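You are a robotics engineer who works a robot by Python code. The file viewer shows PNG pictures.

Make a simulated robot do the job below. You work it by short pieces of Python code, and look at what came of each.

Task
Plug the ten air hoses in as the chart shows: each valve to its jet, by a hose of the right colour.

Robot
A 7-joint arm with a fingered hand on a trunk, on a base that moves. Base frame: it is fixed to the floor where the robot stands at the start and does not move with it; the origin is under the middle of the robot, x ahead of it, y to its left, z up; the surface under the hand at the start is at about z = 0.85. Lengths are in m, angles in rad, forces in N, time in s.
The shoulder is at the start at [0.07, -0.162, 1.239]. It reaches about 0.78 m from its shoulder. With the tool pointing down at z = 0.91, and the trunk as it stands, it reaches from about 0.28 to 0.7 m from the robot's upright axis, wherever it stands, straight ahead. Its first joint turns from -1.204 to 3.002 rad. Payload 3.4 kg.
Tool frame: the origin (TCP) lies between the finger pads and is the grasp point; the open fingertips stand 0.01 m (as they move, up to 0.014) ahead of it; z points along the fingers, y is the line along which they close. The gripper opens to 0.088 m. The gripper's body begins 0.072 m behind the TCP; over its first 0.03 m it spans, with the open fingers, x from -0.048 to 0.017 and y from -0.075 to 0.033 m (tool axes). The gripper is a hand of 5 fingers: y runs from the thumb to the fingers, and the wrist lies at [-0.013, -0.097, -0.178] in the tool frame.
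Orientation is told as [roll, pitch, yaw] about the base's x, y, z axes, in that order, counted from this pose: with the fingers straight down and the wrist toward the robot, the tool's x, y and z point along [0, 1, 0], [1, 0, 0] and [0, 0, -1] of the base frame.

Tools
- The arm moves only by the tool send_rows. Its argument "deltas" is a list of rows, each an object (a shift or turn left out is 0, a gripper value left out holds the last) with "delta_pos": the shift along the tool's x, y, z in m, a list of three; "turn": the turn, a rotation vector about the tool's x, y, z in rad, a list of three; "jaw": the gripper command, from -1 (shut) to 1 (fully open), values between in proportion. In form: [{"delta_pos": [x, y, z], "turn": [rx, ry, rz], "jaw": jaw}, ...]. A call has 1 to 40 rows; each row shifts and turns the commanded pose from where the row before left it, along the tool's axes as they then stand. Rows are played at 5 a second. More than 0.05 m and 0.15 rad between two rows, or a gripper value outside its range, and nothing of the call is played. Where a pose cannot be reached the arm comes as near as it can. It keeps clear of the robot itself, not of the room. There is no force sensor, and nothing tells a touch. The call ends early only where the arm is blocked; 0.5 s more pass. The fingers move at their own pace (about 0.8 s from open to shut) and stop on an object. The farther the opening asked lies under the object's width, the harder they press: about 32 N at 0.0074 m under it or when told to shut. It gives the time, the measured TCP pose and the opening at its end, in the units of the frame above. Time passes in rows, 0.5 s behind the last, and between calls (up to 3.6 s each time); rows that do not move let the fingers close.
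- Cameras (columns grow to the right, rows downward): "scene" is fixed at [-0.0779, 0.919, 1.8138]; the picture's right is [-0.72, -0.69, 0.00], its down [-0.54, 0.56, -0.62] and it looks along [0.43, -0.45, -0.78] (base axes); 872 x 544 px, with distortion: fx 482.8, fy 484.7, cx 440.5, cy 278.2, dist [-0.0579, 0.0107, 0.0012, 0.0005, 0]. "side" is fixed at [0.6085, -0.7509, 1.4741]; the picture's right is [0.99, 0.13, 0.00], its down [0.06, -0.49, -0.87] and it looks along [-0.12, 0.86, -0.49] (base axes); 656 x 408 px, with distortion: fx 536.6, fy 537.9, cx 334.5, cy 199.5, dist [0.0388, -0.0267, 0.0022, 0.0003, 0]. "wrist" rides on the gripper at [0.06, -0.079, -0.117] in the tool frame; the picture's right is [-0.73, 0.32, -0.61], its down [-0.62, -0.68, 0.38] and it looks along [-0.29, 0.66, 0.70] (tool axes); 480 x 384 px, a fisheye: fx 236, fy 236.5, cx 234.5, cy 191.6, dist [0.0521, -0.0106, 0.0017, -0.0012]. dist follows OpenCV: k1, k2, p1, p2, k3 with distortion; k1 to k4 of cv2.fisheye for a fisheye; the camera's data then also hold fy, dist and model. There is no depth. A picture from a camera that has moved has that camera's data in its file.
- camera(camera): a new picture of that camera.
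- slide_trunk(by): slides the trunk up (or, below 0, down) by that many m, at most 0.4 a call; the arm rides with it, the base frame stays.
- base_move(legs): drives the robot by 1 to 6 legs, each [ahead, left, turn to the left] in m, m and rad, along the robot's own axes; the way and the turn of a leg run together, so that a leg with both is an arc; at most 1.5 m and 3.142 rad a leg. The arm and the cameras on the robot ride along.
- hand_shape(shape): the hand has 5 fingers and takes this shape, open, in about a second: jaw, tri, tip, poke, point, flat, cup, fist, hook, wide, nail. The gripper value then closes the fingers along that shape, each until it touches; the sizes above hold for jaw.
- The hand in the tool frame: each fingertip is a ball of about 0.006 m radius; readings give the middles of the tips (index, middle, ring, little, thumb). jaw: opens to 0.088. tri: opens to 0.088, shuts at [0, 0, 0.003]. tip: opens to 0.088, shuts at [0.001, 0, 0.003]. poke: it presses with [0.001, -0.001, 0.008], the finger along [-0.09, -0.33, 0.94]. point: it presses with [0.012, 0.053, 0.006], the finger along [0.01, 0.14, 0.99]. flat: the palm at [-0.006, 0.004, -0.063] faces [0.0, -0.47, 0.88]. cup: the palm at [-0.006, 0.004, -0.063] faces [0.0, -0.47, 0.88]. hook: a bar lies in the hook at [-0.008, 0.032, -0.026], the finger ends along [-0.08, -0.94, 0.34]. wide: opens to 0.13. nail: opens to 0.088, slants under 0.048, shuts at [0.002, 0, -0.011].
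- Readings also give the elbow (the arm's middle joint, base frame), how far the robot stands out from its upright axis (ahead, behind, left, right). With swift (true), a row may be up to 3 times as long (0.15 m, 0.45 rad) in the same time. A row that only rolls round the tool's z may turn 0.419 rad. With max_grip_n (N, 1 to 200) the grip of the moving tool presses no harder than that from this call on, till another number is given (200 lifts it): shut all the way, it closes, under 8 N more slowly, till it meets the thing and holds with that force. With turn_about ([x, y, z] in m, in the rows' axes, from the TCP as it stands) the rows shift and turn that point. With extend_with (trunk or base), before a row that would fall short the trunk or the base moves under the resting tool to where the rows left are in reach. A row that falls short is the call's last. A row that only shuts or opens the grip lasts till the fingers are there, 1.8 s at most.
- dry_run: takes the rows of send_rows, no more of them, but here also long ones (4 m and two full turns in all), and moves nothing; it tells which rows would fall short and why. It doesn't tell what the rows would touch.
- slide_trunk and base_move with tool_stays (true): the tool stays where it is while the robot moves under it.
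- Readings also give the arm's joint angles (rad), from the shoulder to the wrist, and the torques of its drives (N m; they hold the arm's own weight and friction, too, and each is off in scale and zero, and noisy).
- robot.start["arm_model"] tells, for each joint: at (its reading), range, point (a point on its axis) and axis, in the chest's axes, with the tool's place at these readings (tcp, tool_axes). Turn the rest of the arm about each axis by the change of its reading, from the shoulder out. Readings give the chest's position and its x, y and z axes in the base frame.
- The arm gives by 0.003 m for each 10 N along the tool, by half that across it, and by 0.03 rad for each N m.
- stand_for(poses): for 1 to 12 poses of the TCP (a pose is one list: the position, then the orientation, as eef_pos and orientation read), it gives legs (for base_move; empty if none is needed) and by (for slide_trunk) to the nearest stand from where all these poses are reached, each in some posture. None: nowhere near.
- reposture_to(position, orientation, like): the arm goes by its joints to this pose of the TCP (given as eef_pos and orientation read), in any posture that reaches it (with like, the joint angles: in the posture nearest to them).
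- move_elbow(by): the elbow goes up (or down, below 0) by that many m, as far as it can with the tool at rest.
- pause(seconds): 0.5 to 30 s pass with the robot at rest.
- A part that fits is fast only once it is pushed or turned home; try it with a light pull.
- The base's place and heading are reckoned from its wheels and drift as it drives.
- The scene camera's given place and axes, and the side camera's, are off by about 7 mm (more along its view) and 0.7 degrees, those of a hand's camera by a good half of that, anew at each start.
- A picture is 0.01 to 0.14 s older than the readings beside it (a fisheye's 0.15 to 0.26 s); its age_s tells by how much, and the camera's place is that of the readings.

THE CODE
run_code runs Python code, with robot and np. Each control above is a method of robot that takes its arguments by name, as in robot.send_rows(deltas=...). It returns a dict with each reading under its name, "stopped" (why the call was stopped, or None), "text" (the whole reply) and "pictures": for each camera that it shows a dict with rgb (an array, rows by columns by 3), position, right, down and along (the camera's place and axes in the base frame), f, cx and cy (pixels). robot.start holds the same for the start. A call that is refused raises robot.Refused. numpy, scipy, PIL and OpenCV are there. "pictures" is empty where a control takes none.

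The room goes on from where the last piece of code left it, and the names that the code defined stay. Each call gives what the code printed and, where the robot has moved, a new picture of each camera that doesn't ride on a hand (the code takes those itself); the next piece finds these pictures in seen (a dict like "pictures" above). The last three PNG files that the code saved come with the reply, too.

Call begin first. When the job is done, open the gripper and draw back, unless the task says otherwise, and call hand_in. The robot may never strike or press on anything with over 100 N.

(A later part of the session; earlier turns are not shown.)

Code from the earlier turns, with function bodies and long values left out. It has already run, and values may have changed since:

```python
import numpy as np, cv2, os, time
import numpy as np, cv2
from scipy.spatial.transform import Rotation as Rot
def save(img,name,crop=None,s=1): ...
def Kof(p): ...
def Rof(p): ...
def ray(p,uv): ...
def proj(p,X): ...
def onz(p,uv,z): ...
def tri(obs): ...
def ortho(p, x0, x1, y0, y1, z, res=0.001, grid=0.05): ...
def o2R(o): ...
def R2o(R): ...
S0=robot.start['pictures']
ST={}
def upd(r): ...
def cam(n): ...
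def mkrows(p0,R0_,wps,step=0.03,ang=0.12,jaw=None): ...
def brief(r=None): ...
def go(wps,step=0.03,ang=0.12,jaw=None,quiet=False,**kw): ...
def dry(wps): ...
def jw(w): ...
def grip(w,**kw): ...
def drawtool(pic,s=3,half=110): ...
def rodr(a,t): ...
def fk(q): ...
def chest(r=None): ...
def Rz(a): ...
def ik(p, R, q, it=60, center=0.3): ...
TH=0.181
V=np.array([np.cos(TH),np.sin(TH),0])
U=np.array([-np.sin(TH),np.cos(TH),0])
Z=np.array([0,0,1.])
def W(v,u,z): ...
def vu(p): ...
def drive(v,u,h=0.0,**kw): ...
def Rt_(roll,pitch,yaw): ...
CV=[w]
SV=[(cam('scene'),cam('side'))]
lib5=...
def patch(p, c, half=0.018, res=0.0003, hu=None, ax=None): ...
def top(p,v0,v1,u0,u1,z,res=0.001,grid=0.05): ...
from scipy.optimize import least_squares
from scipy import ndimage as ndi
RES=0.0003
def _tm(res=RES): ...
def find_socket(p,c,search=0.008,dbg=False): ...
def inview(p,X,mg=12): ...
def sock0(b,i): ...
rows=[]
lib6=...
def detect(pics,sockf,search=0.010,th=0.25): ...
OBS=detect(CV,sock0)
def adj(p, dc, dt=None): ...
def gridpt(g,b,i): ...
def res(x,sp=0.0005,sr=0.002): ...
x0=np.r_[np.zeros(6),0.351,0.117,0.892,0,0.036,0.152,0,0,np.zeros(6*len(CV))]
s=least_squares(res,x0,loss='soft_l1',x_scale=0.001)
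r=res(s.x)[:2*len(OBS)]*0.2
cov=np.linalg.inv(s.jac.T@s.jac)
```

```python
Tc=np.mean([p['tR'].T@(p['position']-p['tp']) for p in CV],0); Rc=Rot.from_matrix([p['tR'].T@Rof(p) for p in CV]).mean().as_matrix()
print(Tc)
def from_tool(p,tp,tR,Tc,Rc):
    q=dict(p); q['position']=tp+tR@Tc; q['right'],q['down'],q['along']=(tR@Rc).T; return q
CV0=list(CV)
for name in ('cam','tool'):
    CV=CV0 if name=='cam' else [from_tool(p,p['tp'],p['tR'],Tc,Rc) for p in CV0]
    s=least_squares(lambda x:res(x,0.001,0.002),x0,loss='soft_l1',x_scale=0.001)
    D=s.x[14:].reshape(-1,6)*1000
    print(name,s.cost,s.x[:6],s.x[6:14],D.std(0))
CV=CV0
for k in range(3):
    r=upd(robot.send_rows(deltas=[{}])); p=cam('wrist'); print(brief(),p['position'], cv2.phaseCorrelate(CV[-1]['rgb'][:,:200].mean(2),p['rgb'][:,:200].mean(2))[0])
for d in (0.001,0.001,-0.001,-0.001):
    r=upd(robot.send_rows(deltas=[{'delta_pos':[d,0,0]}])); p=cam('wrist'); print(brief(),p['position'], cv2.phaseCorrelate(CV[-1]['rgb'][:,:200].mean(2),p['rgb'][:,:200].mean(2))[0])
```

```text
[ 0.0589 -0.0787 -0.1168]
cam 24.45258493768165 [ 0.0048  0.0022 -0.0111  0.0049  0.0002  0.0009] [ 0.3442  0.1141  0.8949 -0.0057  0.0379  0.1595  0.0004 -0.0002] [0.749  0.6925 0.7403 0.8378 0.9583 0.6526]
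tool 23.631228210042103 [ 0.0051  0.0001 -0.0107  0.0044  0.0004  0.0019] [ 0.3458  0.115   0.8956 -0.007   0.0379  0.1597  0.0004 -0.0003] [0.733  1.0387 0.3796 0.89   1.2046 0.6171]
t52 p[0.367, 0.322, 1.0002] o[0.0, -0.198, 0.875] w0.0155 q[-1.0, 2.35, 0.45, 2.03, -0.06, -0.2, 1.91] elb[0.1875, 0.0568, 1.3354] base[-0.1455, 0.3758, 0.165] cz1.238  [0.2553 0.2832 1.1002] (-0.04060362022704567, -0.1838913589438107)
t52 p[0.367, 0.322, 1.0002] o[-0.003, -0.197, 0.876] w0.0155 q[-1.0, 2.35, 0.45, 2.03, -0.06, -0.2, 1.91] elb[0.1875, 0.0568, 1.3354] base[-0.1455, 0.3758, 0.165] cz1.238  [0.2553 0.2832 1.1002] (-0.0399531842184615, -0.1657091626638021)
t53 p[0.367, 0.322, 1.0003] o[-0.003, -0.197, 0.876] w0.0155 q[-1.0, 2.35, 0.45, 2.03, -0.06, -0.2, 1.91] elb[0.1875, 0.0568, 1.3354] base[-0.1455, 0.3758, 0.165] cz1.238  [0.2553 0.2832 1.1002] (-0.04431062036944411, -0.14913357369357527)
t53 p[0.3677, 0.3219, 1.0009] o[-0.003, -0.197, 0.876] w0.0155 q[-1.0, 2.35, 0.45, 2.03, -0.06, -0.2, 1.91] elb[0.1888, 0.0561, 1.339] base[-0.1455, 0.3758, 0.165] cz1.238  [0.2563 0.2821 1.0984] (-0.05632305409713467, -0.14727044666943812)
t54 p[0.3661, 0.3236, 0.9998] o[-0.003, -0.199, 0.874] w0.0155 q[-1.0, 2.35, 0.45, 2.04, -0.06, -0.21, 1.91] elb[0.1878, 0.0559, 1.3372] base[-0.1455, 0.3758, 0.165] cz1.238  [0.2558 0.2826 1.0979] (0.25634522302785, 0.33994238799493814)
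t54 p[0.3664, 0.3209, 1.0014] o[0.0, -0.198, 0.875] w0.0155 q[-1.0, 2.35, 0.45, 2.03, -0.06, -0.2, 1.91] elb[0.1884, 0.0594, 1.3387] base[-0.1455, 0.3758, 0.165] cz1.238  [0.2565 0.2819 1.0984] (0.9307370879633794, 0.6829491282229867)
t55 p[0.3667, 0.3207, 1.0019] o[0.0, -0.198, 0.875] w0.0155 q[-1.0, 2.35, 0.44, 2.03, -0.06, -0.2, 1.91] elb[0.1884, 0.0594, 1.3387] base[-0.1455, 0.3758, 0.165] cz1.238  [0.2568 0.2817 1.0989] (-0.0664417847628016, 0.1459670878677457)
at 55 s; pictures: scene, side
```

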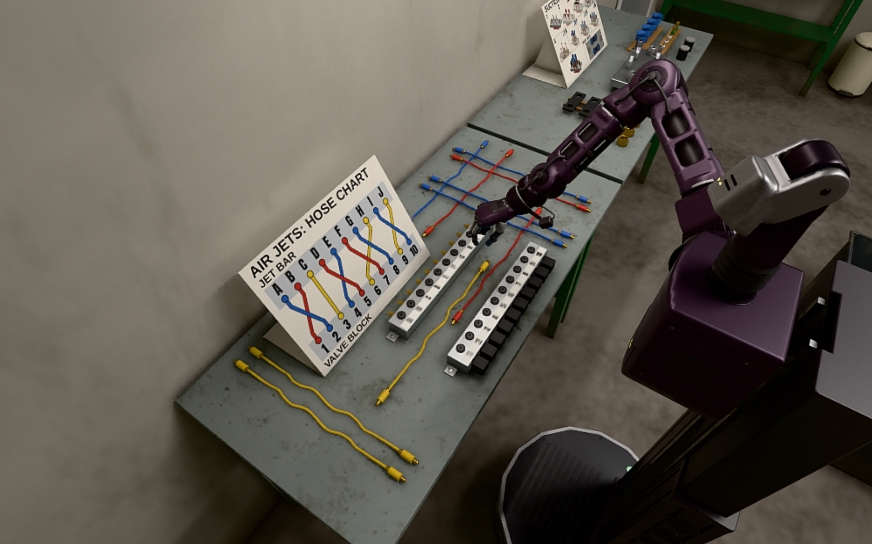

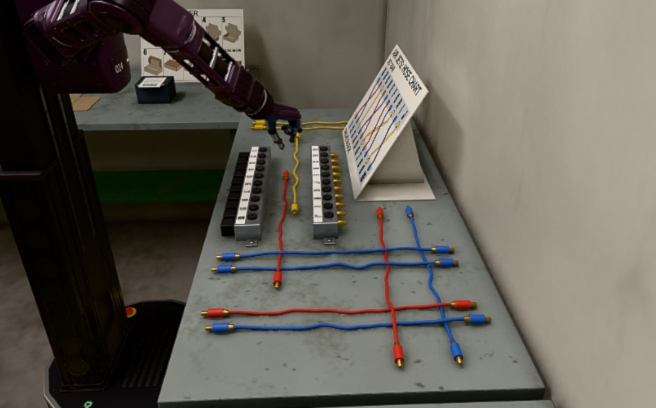

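```python
# final hand-eye: average of both pose sources
CV=[]
for p in CV0:
    a=from_tool(p,p['tp'],p['tR'],Tc,Rc); q=dict(p); q['position']=(a['position']+p['position'])/2
    q['right'],q['down'],q['along']=Rot.from_matrix([Rof(a),Rof(p)]).mean().as_matrix().T; CV.append(q)
def res2(x):
    return np.r_[res(x,0.0006,0.0015),(x[10]-0.038)/2e-5,(x[11]-0.16)/1e-4,x[12]/1e-4,x[13]/1e-4]
s=least_squares(res2,x0,loss='soft_l1',x_scale=0.001); print(s.cost,s.x[:6],s.x[6:14],(s.x[14:].reshape(-1,6)*1000).std(0))
DC=s.x[:6]; G=s.x[6:14]
TC=Tc+Rc@DC[:3]; RC=Rc@cv2.Rodrigues(DC[3:6])[0]; print(TC)
CVA=[adj(p,DC,s.x[14:].reshape(-1,6)[k]) for k,p in enumerate(CV)]
g0=gridpt(G,0,9); TH=TH+G[3]; V=np.array([np.cos(TH),np.sin(TH),0]); U=np.array([-np.sin(TH),np.cos(TH),0]); print(TH,vu(g0))
GV,GU,GZ=vu(g0)
def sock(b,i): return W(GV+0.16*b,GU+0.038*(9-i),GZ)
tc=dict(CV0[0]); tc['position']=TC; tc['right'],tc['down'],tc['along']=RC.T
im=np.mean([c['rgb'] for c in CV0],0).astype(np.uint8); sc=10; im=cv2.resize(CV0[2]['rgb'][195:285,190:280],None,fx=sc,fy=sc,interpolation=cv2.INTER_CUBIC)
tips=np.mean([c['tips'] for c in CV0],0); print(tips)
for t in tips[[0,4]]:
    uv=(proj(tc,t)-[190,195]+0.5)*sc; cv2.circle(im,tuple(uv.astype(int)),int(sc*236*0.006/np.linalg.norm(t-TC)),(255,0,0),1)
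save(im,'a.png')
save(np.vstack([top(CVA[i],0.25,0.8,-0.25,0.8,0.868,0.0008) for i in (0,2)]),'b.png')
```

```text
31.04439598434682 [ 0.0048  0.0014 -0.0114  0.005   0.0011  0.0013] [ 0.3448  0.1142  0.8947 -0.0061  0.038   0.16    0.0003 -0.    ] [0.5717 0.7759 0.4778 0.6625 0.8619 0.3747]
[ 0.0579 -0.0856 -0.1271]
0.1748513137616775 [0.3441 0.1163 0.8947]
[[ 0.0004  0.0141  0.0029]
 [-0.0067 -0.0028 -0.0396]
 [-0.021  -0.0061 -0.0469]
 [-0.031  -0.007  -0.052 ]
 [-0.0001 -0.0155  0.0033]]
at 55 s; pictures: a.png, b.png
```

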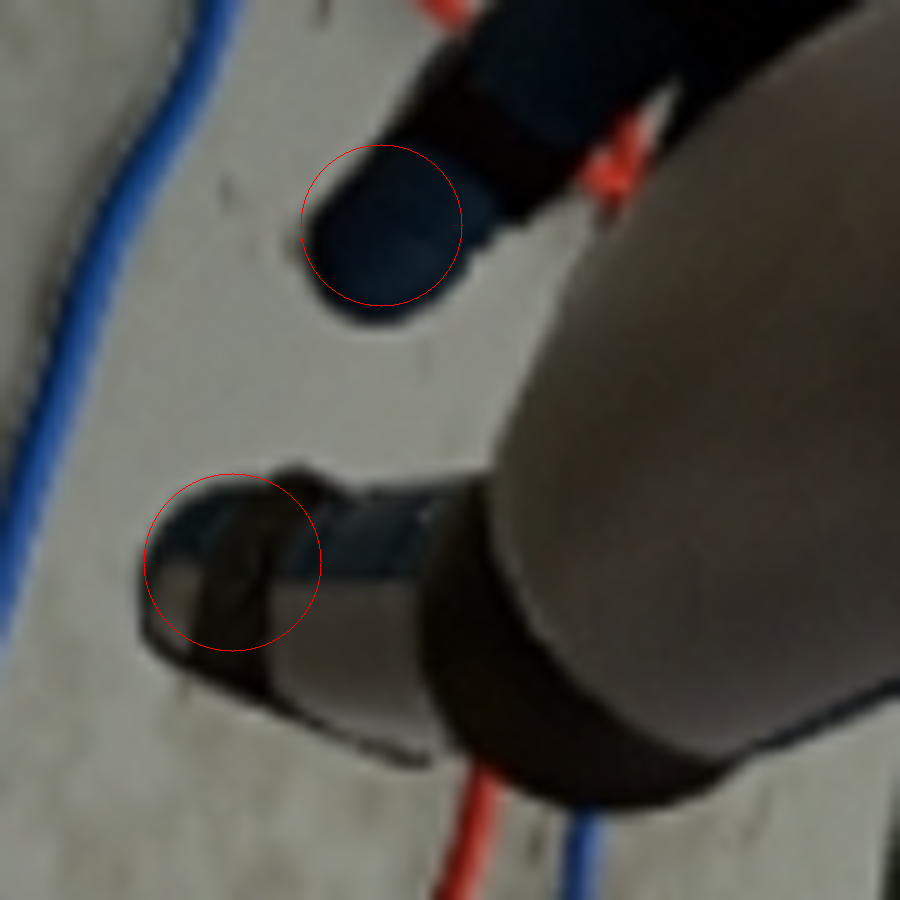

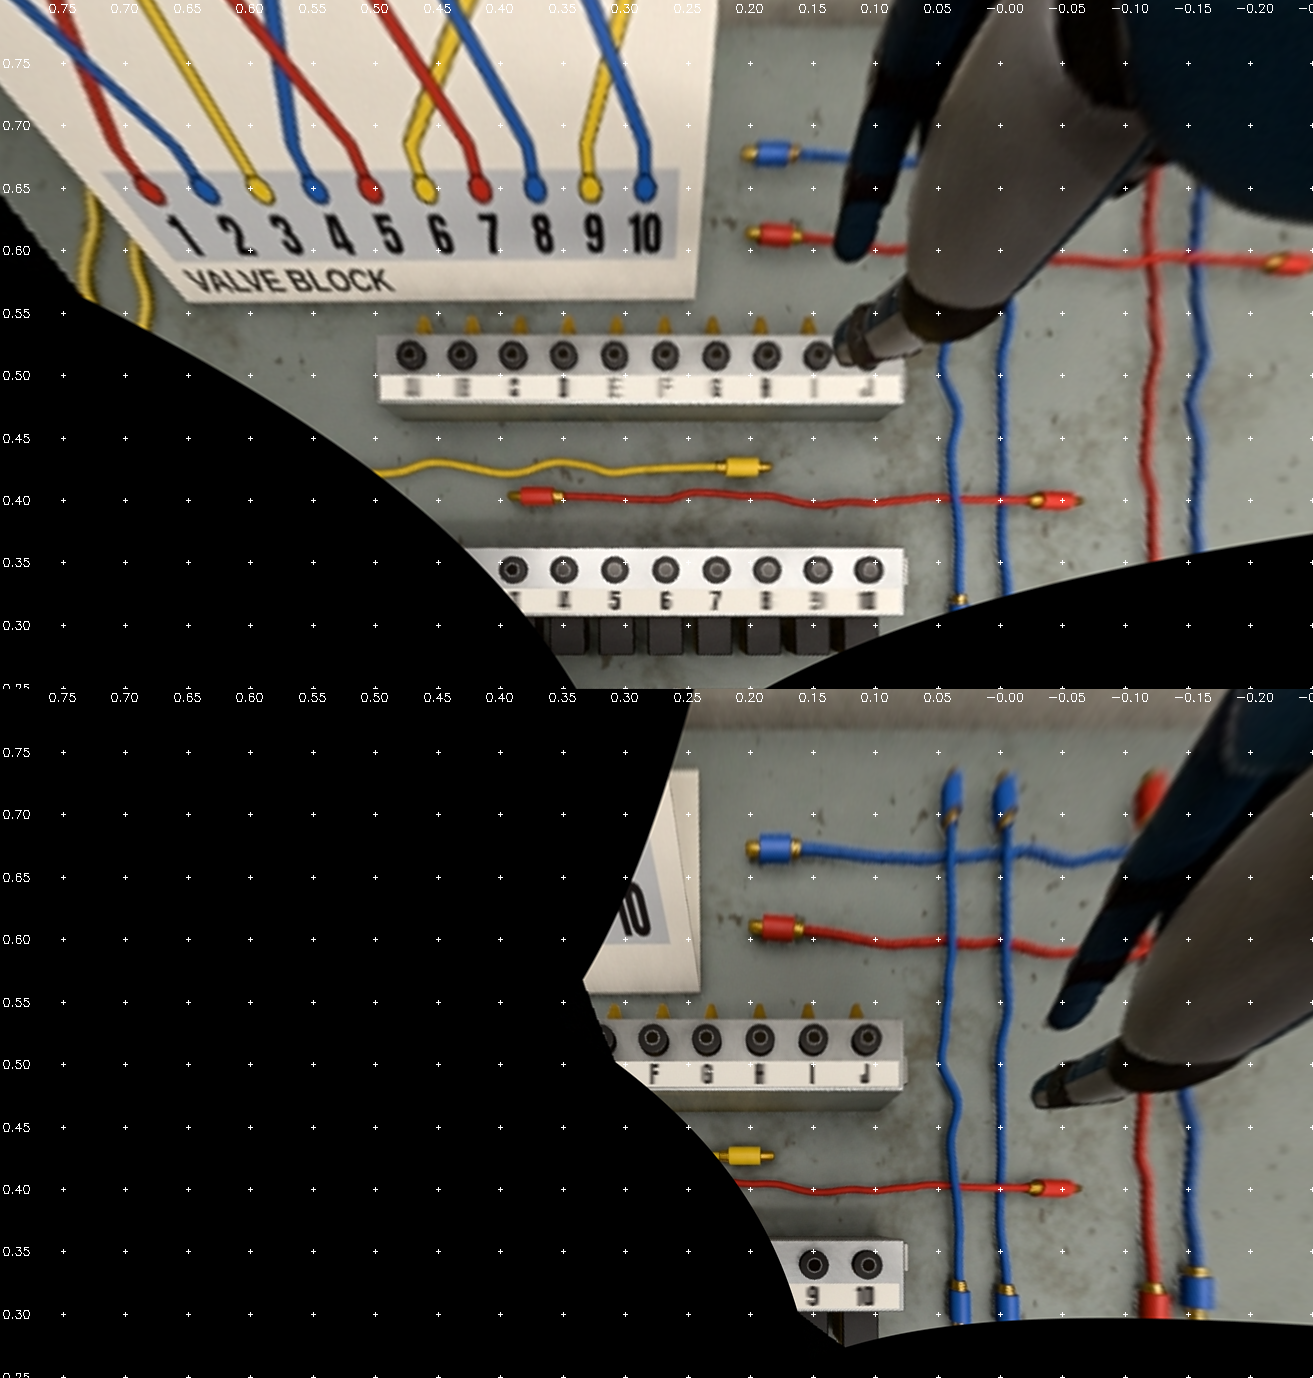

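```python
ims=[]
for k in (1,2,3,4,5,6,7,0):
    im=patch(CVA[k],W(0.429,0.205,0.860),0.02,0.0001,0.04).copy()
    for d in np.arange(-0.04,0.04,0.005):
        cv2.line(im,(int(400-d/0.0001),0),(int(400-d/0.0001),15),(255,255,255),1); cv2.line(im,(0,int(200-d/0.0001)),(15,int(200-d/0.0001)),(255,255,255),1)
    cv2.drawMarker(im,(400,200),(0,0,255),0,20,1); cv2.putText(im,str(np.round(vu(CVA[k]['position'])-[0.429,0.205,0.86],2)),(20,380),0,0.7,(255,255,255),2)
    ims.append(im)
save(np.vstack([np.hstack(ims[i:i+2]) for i in range(0,8,2)]),'a.png',None,0.8)
# table height by photo-consistency
for (v,u) in [(0.44,0.12),(0.63,0.12),(0.45,-0.05)]:
  out=[]
  for z in np.arange(0.845,0.866,0.001):
    ps=[patch(CVA[k],W(v,u,z),0.018,0.0005,0.04).astype(np.float32).mean(2) for k in ((1,2,3,5) if v==0.44 else (0,1,2) if v>0.6 else (1,2,6))]
    ps=[ndi.gaussian_filter(p,1)-ndi.gaussian_filter(p,8) for p in ps]
    out.append(np.mean(np.corrcoef([p.ravel() for p in ps])))
  print(np.round(out,2), 0.845+0.001*np.argmax(out))
```

```text
[0.8  0.84 0.88 0.9  0.9  0.89 0.87 0.84 0.8  0.76 0.71 0.66 0.62 0.59 0.56 0.52 0.49 0.46 0.44 0.43 0.41 0.39] 0.849
[0.62 0.63 0.64 0.65 0.66 0.67 0.68 0.68 0.69 0.68 0.67 0.66 0.64 0.63 0.62 0.61 0.61 0.59 0.57 0.54 0.52 0.48] 0.853
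[0.58 0.6  0.62 0.64 0.66 0.67 0.68 0.68 0.67 0.67 0.67 0.67 0.66 0.64 0.6  0.54 0.46 0.4  0.36 0.34 0.33 0.32] 0.851
at 55 s; pictures: a.png
```

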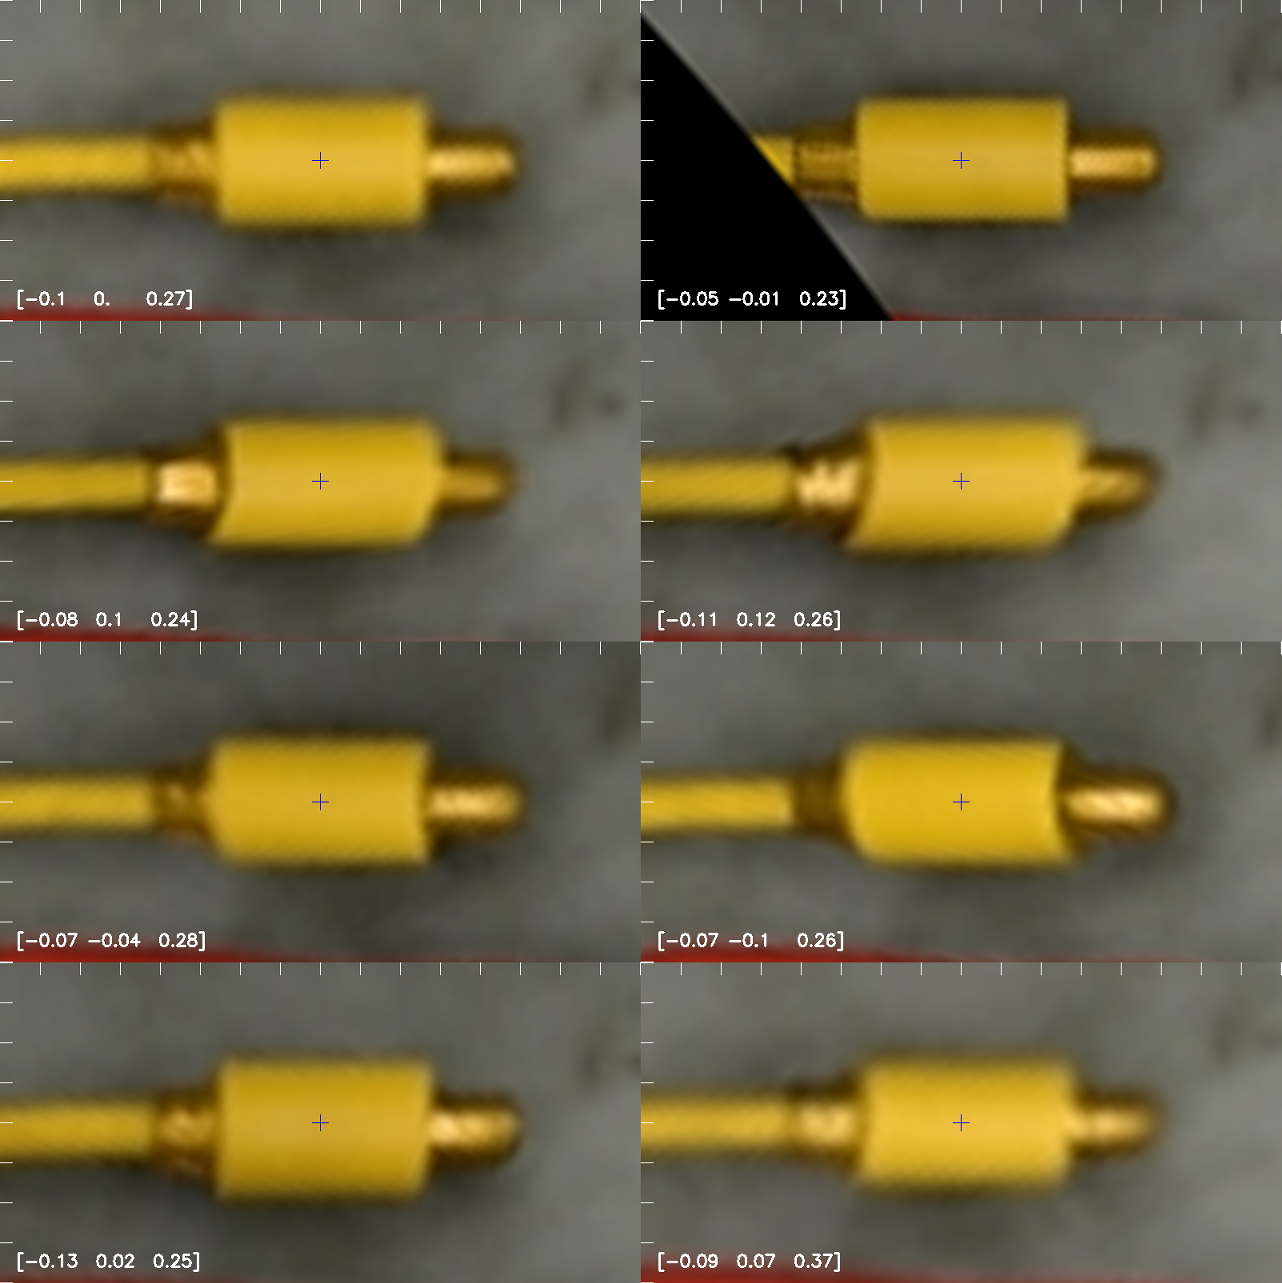

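```python
lib7 = r'''
ZT=0.852; ZP=ZT+0.0075
if 'OD' not in globals(): OD={'R':np.eye(3),'t':np.zeros(3)}
def rv2R(v): return cv2.Rodrigues(np.array(v,float))[0]
def R2rv(R): return Rot.from_matrix(R).as_rotvec()
def upd(r,pred=None,gain=0.35):
    ST['r']=r; ST['q']=np.array(r['joint angles'])
    mp=OD['R']@np.array(r['eef_pos'])+OD['t']; mR=OD['R']@o2R(r['orientation']); ST['mp'],ST['mR']=mp,mR
    if pred is not None and not r['stopped']:
        e=mp-pred[0]; er=R2rv(mR@pred[1].T)
        if gain==0 or (np.linalg.norm(e)<0.0045 and np.linalg.norm(er)<0.02):
            ST['p']=pred[0]+gain*e; ST['R']=rv2R(gain*er)@pred[1]; return r
    ST['p'],ST['R']=mp,mR; return r
def keep(r): return upd(r,(ST['p'],ST['R']),0)
def chest(r=None):
    r=r or ST['r']; return OD['R']@np.array(r['chest position'])+OD['t'],OD['R']@np.array(r['chest axes']).T
def basepose():
    x,y,th=ST['r']['robot x, y, heading']; p=OD['R']@np.array([x,y,0])+OD['t']; return np.array([p@V,p@U,th+R2rv(OD['R'])[2]-TH])
def setpose(p,pos,R):
    q=dict(p); q['position']=pos; q['right'],q['down'],q['along']=R.T; return q
def fixcam(p,n):
    q=setpose(p,*FC[n]); q['name']=n; return q
def cam(n):
    p=robot.camera(camera=n)['pictures'][n]
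    if n=='wrist':
        R=OD['R']@Rof(p); pos=OD['R']@p['position']+OD['t']
        tR1=R@Rc.T; tR=Rot.from_matrix([tR1,ST['mR']]).mean().as_matrix(); tp=(pos-tR@Tc+ST['mp'])/2
        if np.linalg.norm(tp-ST['p'])<0.002 and np.linalg.norm(R2rv(tR@ST['R'].T))<0.01:
            tp=0.6*tp+0.4*ST['p']
        p=setpose(p,tp+tR@TC,tR@RC); p['tp']=tp; p['tR']=tR; p['name']=n
    else:
        p=fixcam(p,n); p['tp']=ST['mp'].copy(); p['tR']=ST['mR'].copy()
    p['q']=ST['q'].copy(); p['tips']=np.array(ST['r']['fingertips']); p['w']=ST['r']['grip_width']
    return p
def brief():
    r=ST['r']
    return 't%.0f vuz%s w%.4f q%s elb%s base%s cz%.3f %s'%(r['time_s'],vu(ST['mp']).round(4).tolist(),r['grip_width'],np.round(r['joint angles'],2).tolist(),vu(OD['R']@np.array(r['elbow'])+OD['t']).round(2).tolist(),basepose().round(3).tolist(),r['chest position'][2],r['stopped'] or '')
class Stop(Exception): pass
def go(wps,step=0.03,ang=0.12,jaw=None,quiet=False,gain=0.35,tol=0.008,**kw):
    rows=mkrows(ST['p'],ST['R'],wps,step,ang,jaw)
    for i in range(0,len(rows),40):
        r=robot.send_rows(deltas=rows[i:i+40],**kw)
        if r['stopped'] or 'short' in r['text']: break
    upd(r,(np.array(wps[-1][0],float),wps[-1][1]),gain)
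    e=ST['mp']-wps[-1][0]; ea=Rot.from_matrix(wps[-1][1].T@ST['mR']).magnitude()
    bad=r['stopped'] or 'short' in r['text'] or (gain>0 and (np.linalg.norm(e)>tol or ea>0.05))
    if not quiet or bad: print(brief(),'err',np.round(vu(e)*1000,1),round(ea,3))
    if bad: 
        print(r['text']); raise Stop()
    return r
def grip(w,**kw): return keep(robot.send_rows(deltas=[{'jaw':jw(w)}],**kw))
def wait(s=0.5): return keep(robot.pause(seconds=s))
def drive(v,u,h=0.0,**kw):
    b=basepose(); dth=h-b[2]
    d=Rz(-b[2])@np.array([v-b[0],u-b[1],0])
    if abs(dth)>1e-3:
        M=np.array([[np.sin(dth),-(1-np.cos(dth))],[1-np.cos(dth),np.sin(dth)]])/dth; l=np.linalg.solve(M,d[:2])
    else: l=d[:2]
    r=upd(robot.base_move(legs=[[float(l[0]),float(l[1]),float(dth)]],**kw)); print('drive',brief())
    if r['stopped']: print(r['text']); raise Stop()
    return r
def trunk(z,**kw):
    r=upd(robot.slide_trunk(by=float(z-ST['r']['chest position'][2]),**kw)); print('trunk',brief())
    if r['stopped']: print(r['text']); raise Stop()
def az(a): a=np.radians(a); return np.cos(a)*V+np.sin(a)*U
def tipdir(case,al):
    al=np.radians(al); return np.array([np.cos(al)*(1 if case==1 else -1),0,np.sin(al)])
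def Rfrom(t_tool,t_world,y_world):
    t=t_tool/np.linalg.norm(t_tool); y=np.array([0,1.,0]); y=y-t*(y@t); y/=np.linalg.norm(y)
    T=t_world/np.linalg.norm(t_world); Y=y_world-T*(y_world@T); Y/=np.linalg.norm(Y)
    return np.c_[T,Y,np.cross(T,Y)]@np.c_[t,y,np.cross(t,y)].T
def Rpick(case,al,tipaz): return Rfrom(tipdir(case,al),az(tipaz),az(tipaz+(-90 if case==1 else 90)))
def Rins(t_tool,yaz): return Rfrom(t_tool,-Z,az(yaz))
'''
open('lib7.py','w').write(lib7); exec(lib7)
FC={}
for n,pics in (('scene',[S0['scene'],SV[1][0]]),('side',[S0['side'],SV[1][1]])):
    p=dict(pics[0])
    FC[n]=(p['position'],Rof(p))
save(np.vstack([top(fixcam(S0[n],n),0.25,0.6,0.0,0.55,GZ,0.0005) for n in ('scene','side')]),'a.png')
save(top(CVA[2],0.3,0.78,-0.28,0.22,ZP-0.003,0.0005),'b.png')
save(S0['side']['rgb'],'c.png',(360,230,490,340),8)
```

```text
at 55 s; pictures: a.png, b.png, c.png
```

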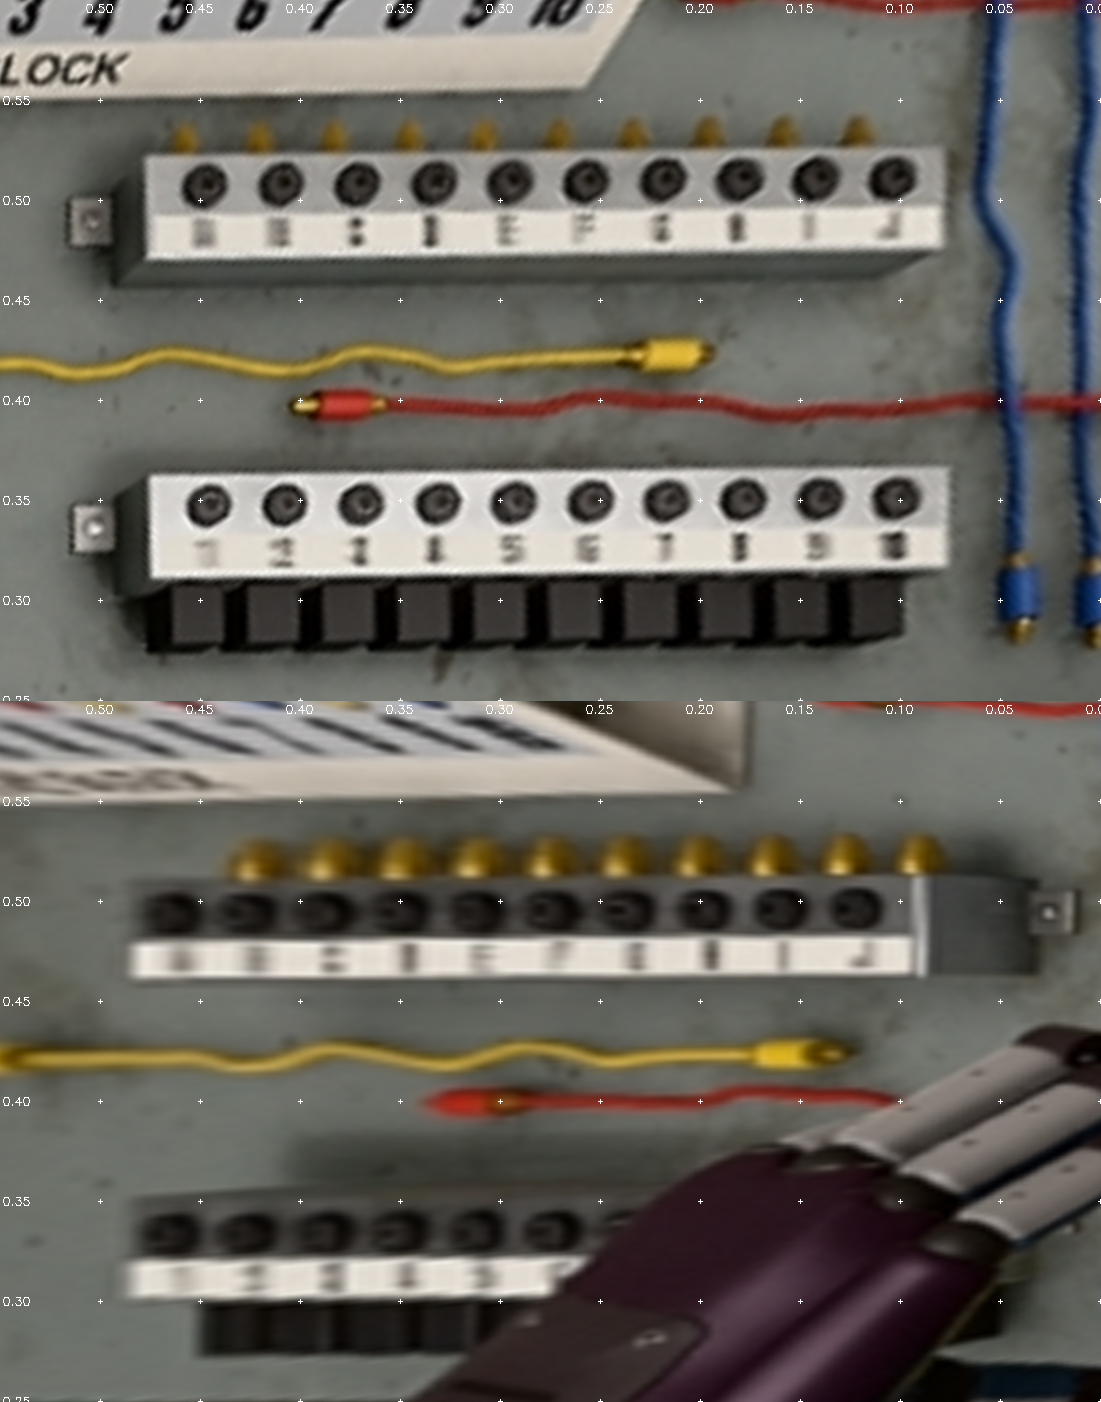

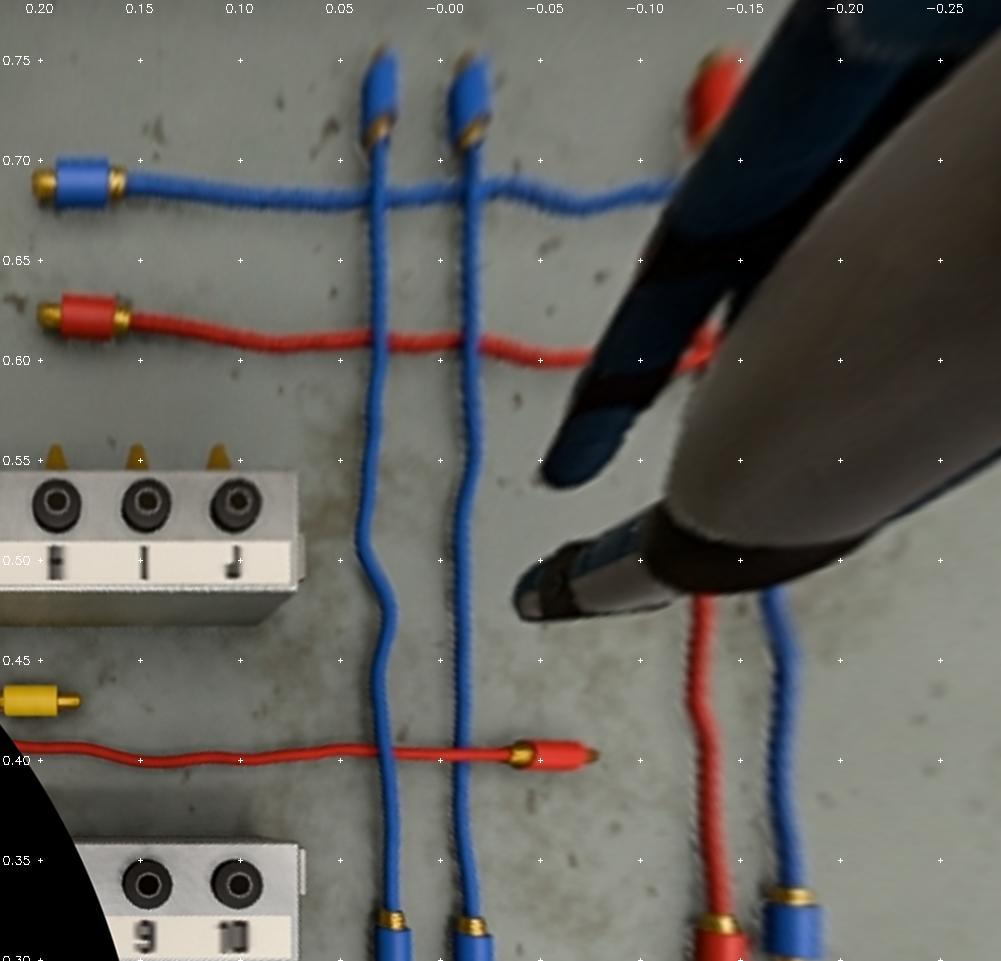

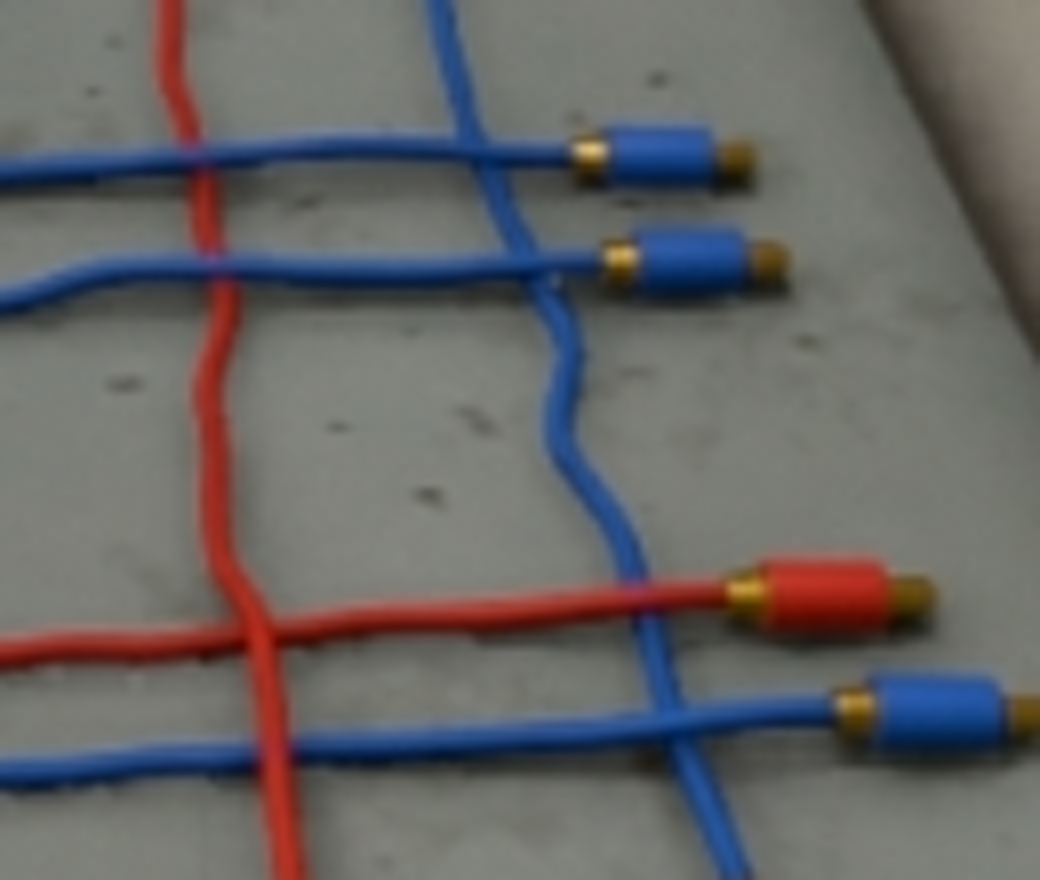

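```python
lib8 = r'''
from scipy.optimize import minimize
def colmask(rgb,col):
    f=rgb.astype(np.float32); r,g,b=f[...,0],f[...,1],f[...,2]; s=r+g+b+30
    if col=='b': m=((b-np.maximum(r,g*0.9))/s-0.05)/0.13*np.clip((b-45)/30,0,1)
    elif col=='r': m=((r-2.0*g+0.0*b)/s+0.02)/0.17*np.clip((r-50)/30,0,1)
    else: m=((np.minimum(r,g*1.25)-b)/s-0.10)/0.22*np.clip((g-60)/40,0,1)
    return np.clip(m,0,1)
def perp(d):
    a=np.cross(d,[0,0,1.]) if abs(d[2])<0.9 else np.cross(d,[1.,0,0]); a/=np.linalg.norm(a); return a,np.cross(d,a)
ANG=np.linspace(0,2*np.pi,25)[:-1]
PARTS=[(-0.013,0.013,0.0075),(0.013,0.0235,0.004),(-0.021,-0.013,0.005)]
def circ(c,d,s,r):
    a,b=perp(d); return c+s*d+r*(np.cos(ANG)[:,None]*a+np.sin(ANG)[:,None]*b)
def hull(p,c,d,part):
    s0,s1,r=part; pts=np.r_[circ(c,d,s0,r),circ(c,d,s1,r)]
    if part is PARTS[1]: pts=np.r_[pts,circ(c,d,0.025,0.002)]
    return cv2.convexHull(proj(p,pts).astype(np.float32)).reshape(-1,2)
def drawplug(p,c,d,half=30,s=8,col=(0,255,0),extra=(),gain=1.0,center=None):
    u0=np.round(proj(p,c if center is None else center)).astype(int); im=np.pad(p['rgb'],((200,200),(200,200),(0,0)))
    u0=np.clip(u0,[-150,-150],[p['rgb'].shape[1]+150,p['rgb'].shape[0]+150])
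    im=im[u0[1]-half+200:u0[1]+half+200,u0[0]-half+200:u0[0]+half+200]
    im=cv2.resize(im,None,fx=s,fy=s,interpolation=cv2.INTER_CUBIC)
    if gain!=1: im=(255*(im/255.)**(1/gain)).astype(np.uint8)
    def T(uv): return np.round(((uv-u0+half+0.5)*s-0.5)*16).astype(np.int32)
    if d is not None:
        for part in PARTS: cv2.polylines(im,[T(hull(p,c,d,part))],True,col,1,cv2.LINE_AA,4)
    for pts,cl in extra: cv2.polylines(im,[T(proj(p,pts))],True,cl,1,cv2.LINE_AA,4)
    return im
def sdist(poly,pts):
    # signed distance to a convex polygon (approx.), >0 inside
    e=np.roll(poly,-1,0)-poly; L=np.linalg.norm(e,axis=1); k=L>1e-6; e=e[k]/L[k,None]; P=poly[k]
    n=np.c_[-e[:,1],e[:,0]]
    if ((poly.mean(0)-P)*n).sum(1).mean()<0: n=-n
    return (pts@n.T-(P*n).sum(1)).min(1)
def plug_res(p,c,d,col,cache,blur=0.55):
    if 'pts' not in cache:
        h=hull(p,c,d,PARTS[0]); x0,y0=np.floor(h.min(0)-7).astype(int); x1,y1=np.ceil(h.max(0)+7).astype(int)
        H,Wd=p['rgb'].shape[:2]; x0,y0=max(x0,0),max(y0,0); x1,y1=min(x1,Wd),min(y1,H)
        yy,xx=np.mgrid[y0:y1,x0:x1]; pts=np.c_[xx.ravel(),yy.ravel()].astype(float)
        m=colmask(p['rgb'][y0:y1,x0:x1],col).ravel()
        w=(sdist(h,pts)>-4).astype(float)
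        for part in PARTS[1:]:
            w[sdist(hull(p,c,d,part),pts)>-1.0]*=0.15 if col=='y' else 0.4
        if 'occ' in p: w*=1-p['occ'][y0:y1,x0:x1].ravel()
        k=w>0; cache.update(pts=pts[k],m=m[k],w=w[k])
    sd=sdist(hull(p,c,d,PARTS[0]),cache['pts'])
    cv_=p['position']-c
    near=PARTS[1] if cv_@d>0.013 else PARTS[2] if cv_@d<-0.013 else None
    mod=1/(1+np.exp(-np.clip(sd/blur*1.7,-30,30)))
    if near is not None: mod=mod/(1+np.exp(np.clip(sdist(hull(p,c,d,near),cache['pts'])/blur*1.7,-30,30)))
    return (mod-cache['m'])*cache['w']
def fit_flat(pics,v,u,a,col,freez=False,z=None):
    x=np.array([v,u,ZP if z is None else z,np.radians(a),0.0]); z0=x[2]
    def cd(x): return W(*x[:3]),az(np.degrees(x[3]))*np.cos(x[4])+Z*np.sin(x[4])
    for it,bl in enumerate((2.0,1.0,0.55,0.55)):
        cs=[{} for p in pics]; [plug_res(p,*cd(x),col,c) for p,c in zip(pics,cs)]
        f=lambda x: np.r_[np.concatenate([plug_res(p,*cd(x),col,c,bl) for p,c in zip(pics,cs)]),(x[2]-z0)/(0.02 if freez else 0.0001),x[4]/(0.5 if freez else 0.002)]
        s=least_squares(f,x,x_scale=[0.001,0.001,0.001,0.05,0.05],diff_step=None,jac=lambda x:np.array([(f(x+e)-f(x-e))/(2*e.sum()) for e in np.diag([5e-5,5e-5,5e-5,3e-3,3e-3])]).T,max_nfev=12); x=s.x
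    return cd(x)[0],cd(x)[1],np.degrees(x[3]),float(np.sqrt(np.mean(s.fun**2)))
'''
open('lib8.py','w').write(lib8); exec(lib8)
PL={'Y1r':(0.429,0.205,-90,'y'),'R1l':(0.404,0.37,90,'r'),'R1r':(0.40,-0.05,-90,'r'),'R2l':(0.61,0.175,90,'r'),'B3l':(0.675,0.18,90,'b'),'B1f':(0.72,0.037,0,'b'),'B1n':(0.305,0.032,180,'b'),'Y1l':(0.42,0.63,90,'y'),'R2r':(0.59,-0.23,-90,'r')}
VW={'Y1r':(1,2,3,4,5,6),'R1l':(0,4,5,6,7),'R1r':(0,1,2,3),'R2l':(0,1,2,3),'B3l':(0,1,2,3),'B1f':(2,3),'B1n':(2,),'Y1l':(5,7),'R2r':(0,)}
PP={};ims=[]
for k,(v,u,a,col) in PL.items():
    c,d,a,e=fit_flat([CVA[i] for i in VW[k]],v,u,a,col,freez=len(VW[k])>3); PP[k]=(c,d,col); print(k,vu(c),round(a,1),round(d[2],3),round(e,3))
    ims.append(drawplug(CVA[VW[k][0]],c,d,20,5))
save(np.hstack(ims),'a.png')
```

```text
Y1r [0.4293 0.2049 0.8586] -89.6 -0.033 0.076
R1l [0.406  0.3728 0.8557] 89.2 -0.041 0.118
R1r [ 0.4031 -0.0564  0.8528] -89.1 -0.158 0.182
R2l [0.6227 0.1757 0.855 ] 82.9 -0.035 0.133
B3l [0.6877 0.1795 0.8571] 89.6 -0.006 0.074
B1f [0.7252 0.0326 0.8595] -1.7 -0.0 0.16
B1n [0.304  0.0248 0.8595] 182.0 0.0 0.18
Y1l [0.4296 0.6265 0.8595] 94.6 -0.0 0.213
R2r [ 0.5931 -0.2401  0.8595] -79.7 -0.0 0.161
at 55 s; pictures: a.png
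```

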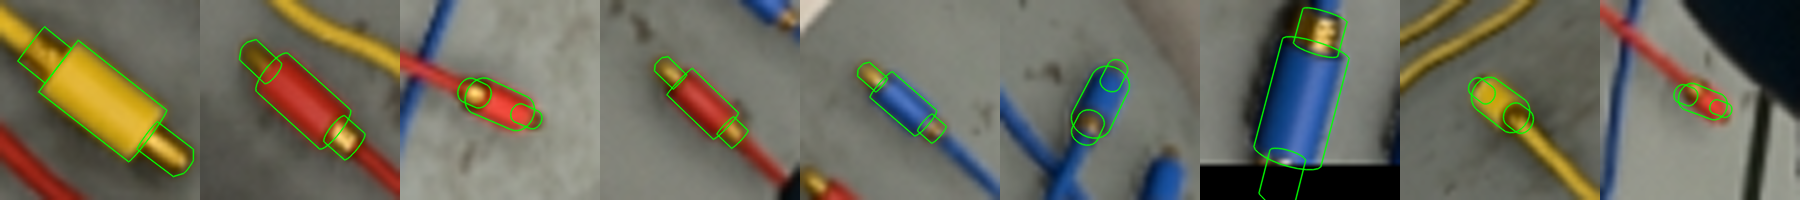

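```python
lib7=lib7.replace('ZT=0.852','ZT=0.8503'); open('lib7.py','w').write(lib7); exec(lib7)
PP={}
for k,(v,u,a,col) in PL.items():
    c,d,a,e=fit_flat([CVA[i] for i in VW[k]],v,u,a,col); PP[k]=(c,d,col)
def darkc(p,c):
    im=patch(p,c,0.03,RES).astype(np.float32); g=np.log(im.mean(2)+15); r=_tm()
    t=np.where(r<0.0098,-1.0,1.0)*(r<0.0123); m=r<0.0123; t[m]-=t[m].mean()
    s1=cv2.filter2D(g,-1,t.astype(np.float32)); n=100; yy,xx=np.mgrid[-n:n+1,-n:n+1]*RES; s1[np.hypot(xx,yy)>0.016]=-1e9
    i=np.unravel_index(s1.argmax(),s1.shape); return c-yy[i]*V-xx[i]*U
for n,p0 in (('scene',S0['scene']),('side',cam('side'))):
  FC[n]=(S0[n]['position'],Rof(S0[n]))
  for it in range(3):
    p=fixcam(p0,n); X=[];uv=[];sg=[]
    for b in (0,1):
        for i in range(10):
            c=sock(b,i)-0.0025*Z; X.append(c); uv.append(proj(p,darkc(p,c))); sg.append(0.4)
    if it>0:
      for k in ('Y1r','R1l','R1r','R2l','B3l','B1f','Y1l','R2r'):
        c,d,col=PP[k]
        if (n,k) in (('scene','B3l'),('side','Y1l')): continue
        c2,_,_,e=fit_flat([p],*vu(c)[:2],PL[k][2],col); X.append(c); uv.append(proj(p,c2)); sg.append(0.6)
    X=np.array(X);uv=np.array(uv);sg=np.array(sg)[:,None]
    f=lambda x: np.r_[((proj(adj(S0[n],x),X)-uv)/sg).ravel(),x[:3]/[0.008,0.008,0.02],x[3:]/0.015]
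    s=least_squares(f,np.zeros(6),loss='soft_l1',x_scale=0.001); a=adj(S0[n],s.x); FC[n]=(a['position'],Rof(a))
  print(n,s.x); print((proj(a,X)-uv).round(1).T)
```

```text
Traceback (most recent call last):
  File "code19", line 11, in <module>
    for n,p0 in (('scene',S0['scene']),('side',cam('side'))):
                                               ~~~^^^^^^^^
KeyError: 'mp'
at 55 s; pictures: none, as the robot has not moved
```

```python
lib9 = r'''
SEEDS=[np.array(s) for s in ([-0.5,2.2,0.4,2.0,1.0,-0.7,1.2],[-0.3,1.5,0.2,1.9,-0.5,0.5,2.2],[0.3,1.0,0.0,1.6,0,-0.5,1.5])]
def toch(p,R,st):
    v,u,h,cz=st; C=Rz(TH+h); return C.T@(p-W(v,u,cz)),C.T@R
def ikst(p,R,st,q0=None,it=30):
    best=None
    for s in ([q0] if q0 is not None else SEEDS):
        q,e,m=ik(*toch(p,R,st),s,it=it)
        sc=m-30*e
        if best is None or sc>best[0]: best=(sc,q)
    return best
def armpts(q,st):
    ps=fk(q)[2]; return vu(W(st[0],st[1],st[3])+ps@Rz(TH+st[2]).T)
def curstand(): return (*basepose(),ST['r']['chest position'][2])
def search(poses,vs,us,hs,czs,n=6,q0=None):
    out=[]
    for v in vs:
      for u in us:
        for h in hs:
          for cz in czs:
            st=(v,u,h,cz); q=q0; sc=9; qs=[]
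            for p,R in poses:
                s,q=ikst(p,R,st,q); sc=min(sc,s); qs.append(q)
                if sc<-0.3: break
            out.append((sc,st,qs))
    out.sort(key=lambda t:-t[0])
    for sc,st,qs in out[:n]: print(round(sc,2),np.round(st,2),[np.round(q,1).tolist() for q in qs],[armpts(q,st)[3].round(2).tolist() for q in qs])
    return out
'''
open('lib9.py','w').write(lib9); exec(lib9)
t0=time.time()
t2=tipdir(2,40); t1=tipdir(1,35)
q0=SEEDS[0]
print('tail pick + jet'); 
o=search([(W(0.43,0.12,0.86),Rpick(2,40,-90)),(sock(1,0)+0.02*Z,Rins(t2,30))],[-0.15,-0.05],[0.2,0.35,0.5,0.65],[-0.5,0,0.5],[1.1,1.25,1.4],q0=q0)
print('valve case 2')
o=search([(sock(0,1)+0.02*Z,Rins(t2,-70))],[-0.2,-0.1],[0.4,0.55,0.7],[-0.5,0,0.5],[1.1,1.25,1.4],q0=q0)
print('far pick case 2')
o=search([(W(0.725,0.03,0.86),Rpick(2,40,0))],[-0.1,0.0],[0,0.15,0.3],[-0.5,0,0.5],[1.1,1.25,1.4],q0=q0)
print(time.time()-t0)
```

```text
tail pick + jet
0.36 [-0.05  0.5   0.5   1.4 ] [[-0.3, 0.9, -0.3, 1.3, -0.3, -0.9, 1.1], [0.4, 0.6, -0.4, 0.5, 2.2, -1.1, -0.9]] [[0.17, 0.17, 1.2], [0.29, 0.3, 1.18]]
0.35 [-0.05  0.65  0.5   1.1 ] [[0.7, 2.1, -1.6, 1.7, 0.3, -0.5, 1.2], [-0.4, 1.9, -0.5, 1.3, 0.3, 1.1, 2.1]] [[0.16, 0.26, 1.2], [0.28, 0.31, 1.17]]
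0.34 [-0.05  0.65  0.5   1.25] [[0.3, 1.6, -1.6, 1.4, -0.2, -0.6, 1.9], [0.6, 1.3, -1.2, 1.0, -0.1, 1.1, 2.2]] [[0.24, 0.27, 1.24], [0.28, 0.31, 1.17]]
0.32 [-0.05  0.5   0.5   1.1 ] [[0.3, 2.0, -1.1, 2.2, 0.3, -1.0, 1.4], [-0.7, 2.1, -0.1, 1.7, 0.6, 0.7, 2.0]] [[0.21, 0.13, 1.22], [0.32, 0.21, 1.2]]
0.23 [-0.15  0.5   0.5   1.25] [[-0.2, 1.3, -0.4, 1.5, 0.2, -1.0, 1.0], [0.8, 0.8, -0.6, 0.5, 2.1, -1.2, -0.6]] [[0.14, 0.14, 1.16], [0.24, 0.3, 1.11]]
0.1 [-0.05  0.35  0.5   1.1 ] [[-0.7, 2.3, -0.2, 2.4, 0.6, -1.3, 1.9], [-1.0, 2.3, 0.3, 1.7, 1.0, 0.4, 1.8]] [[0.33, 0.11, 1.24], [0.36, 0.14, 1.2]]
valve case 2
0.55 [-0.1  0.7  0.5  1.4] [[-0.6, 0.2, 0.4, 1.7, -0.7, -0.5, 2.4]] [[-0.06, 0.46, 1.14]]
0.44 [-0.2   0.7   0.5   1.25] [[-0.5, 0.5, 0.5, 2.0, -0.1, -1.0, 2.1]] [[-0.08, 0.4, 1.01]]
0.26 [-0.1   0.7   0.5   1.25] [[-0.7, 0.2, 0.7, 2.3, -0.1, -0.9, 1.9]] [[-0.09, 0.44, 1.01]]
0.04 [-0.2  0.7  0.5  1.1] [[-0.7, 0.9, 0.8, 2.3, 0.3, -1.4, 2.1]] [[-0.04, 0.33, 0.94]]
-0.41 [-0.1  0.7  0.   1.1] [[-1.1, 1.8, 0.6, 2.5, 0.2, -1.4, 3.0]] [[0.07, 0.25, 1.13]]
-0.7 [-0.2  0.7  0.   1.1] [[-1.2, 2.1, 0.8, 2.1, 0.3, -1.2, 3.0]] [[0.03, 0.28, 1.15]]
far pick case 2
0.06 [0.   0.15 0.5  1.1 ] [[-1.1, 2.2, 0.2, 1.2, 0.7, 0.5, 0.3]] [[0.41, -0.09, 1.16]]
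-1.57 [0.  0.  0.5 1.1] [[-1.2, 2.4, 0.5, 1.3, 0.6, 0.2, 0.5]] [[0.43, -0.18, 1.17]]
-2.09 [0.   0.15 0.5  1.4 ] [[0.5, 0.6, -0.4, 0.4, -1.0, 0.7, 0.5]] [[0.35, -0.02, 1.19]]
-2.21 [0.  0.3 0.5 1.1] [[-1.2, 2.1, 0.1, 0.7, 0.7, 1.0, 0.4]] [[0.39, 0.02, 1.13]]
-5.24 [-0.1  0.3  0.5  1.1] [[-1.2, 2.1, 0.0, 0.5, 0.9, 1.1, 0.4]] [[0.3, 0.03, 1.14]]
-6.02 [-0.1   0.15  0.5   1.1 ] [[-1.2, 2.4, 0.1, 0.5, 0.8, 0.9, 0.6]] [[0.33, -0.04, 1.16]]
3.033210515975952
at 55 s; pictures: none, as the robot has not moved
```

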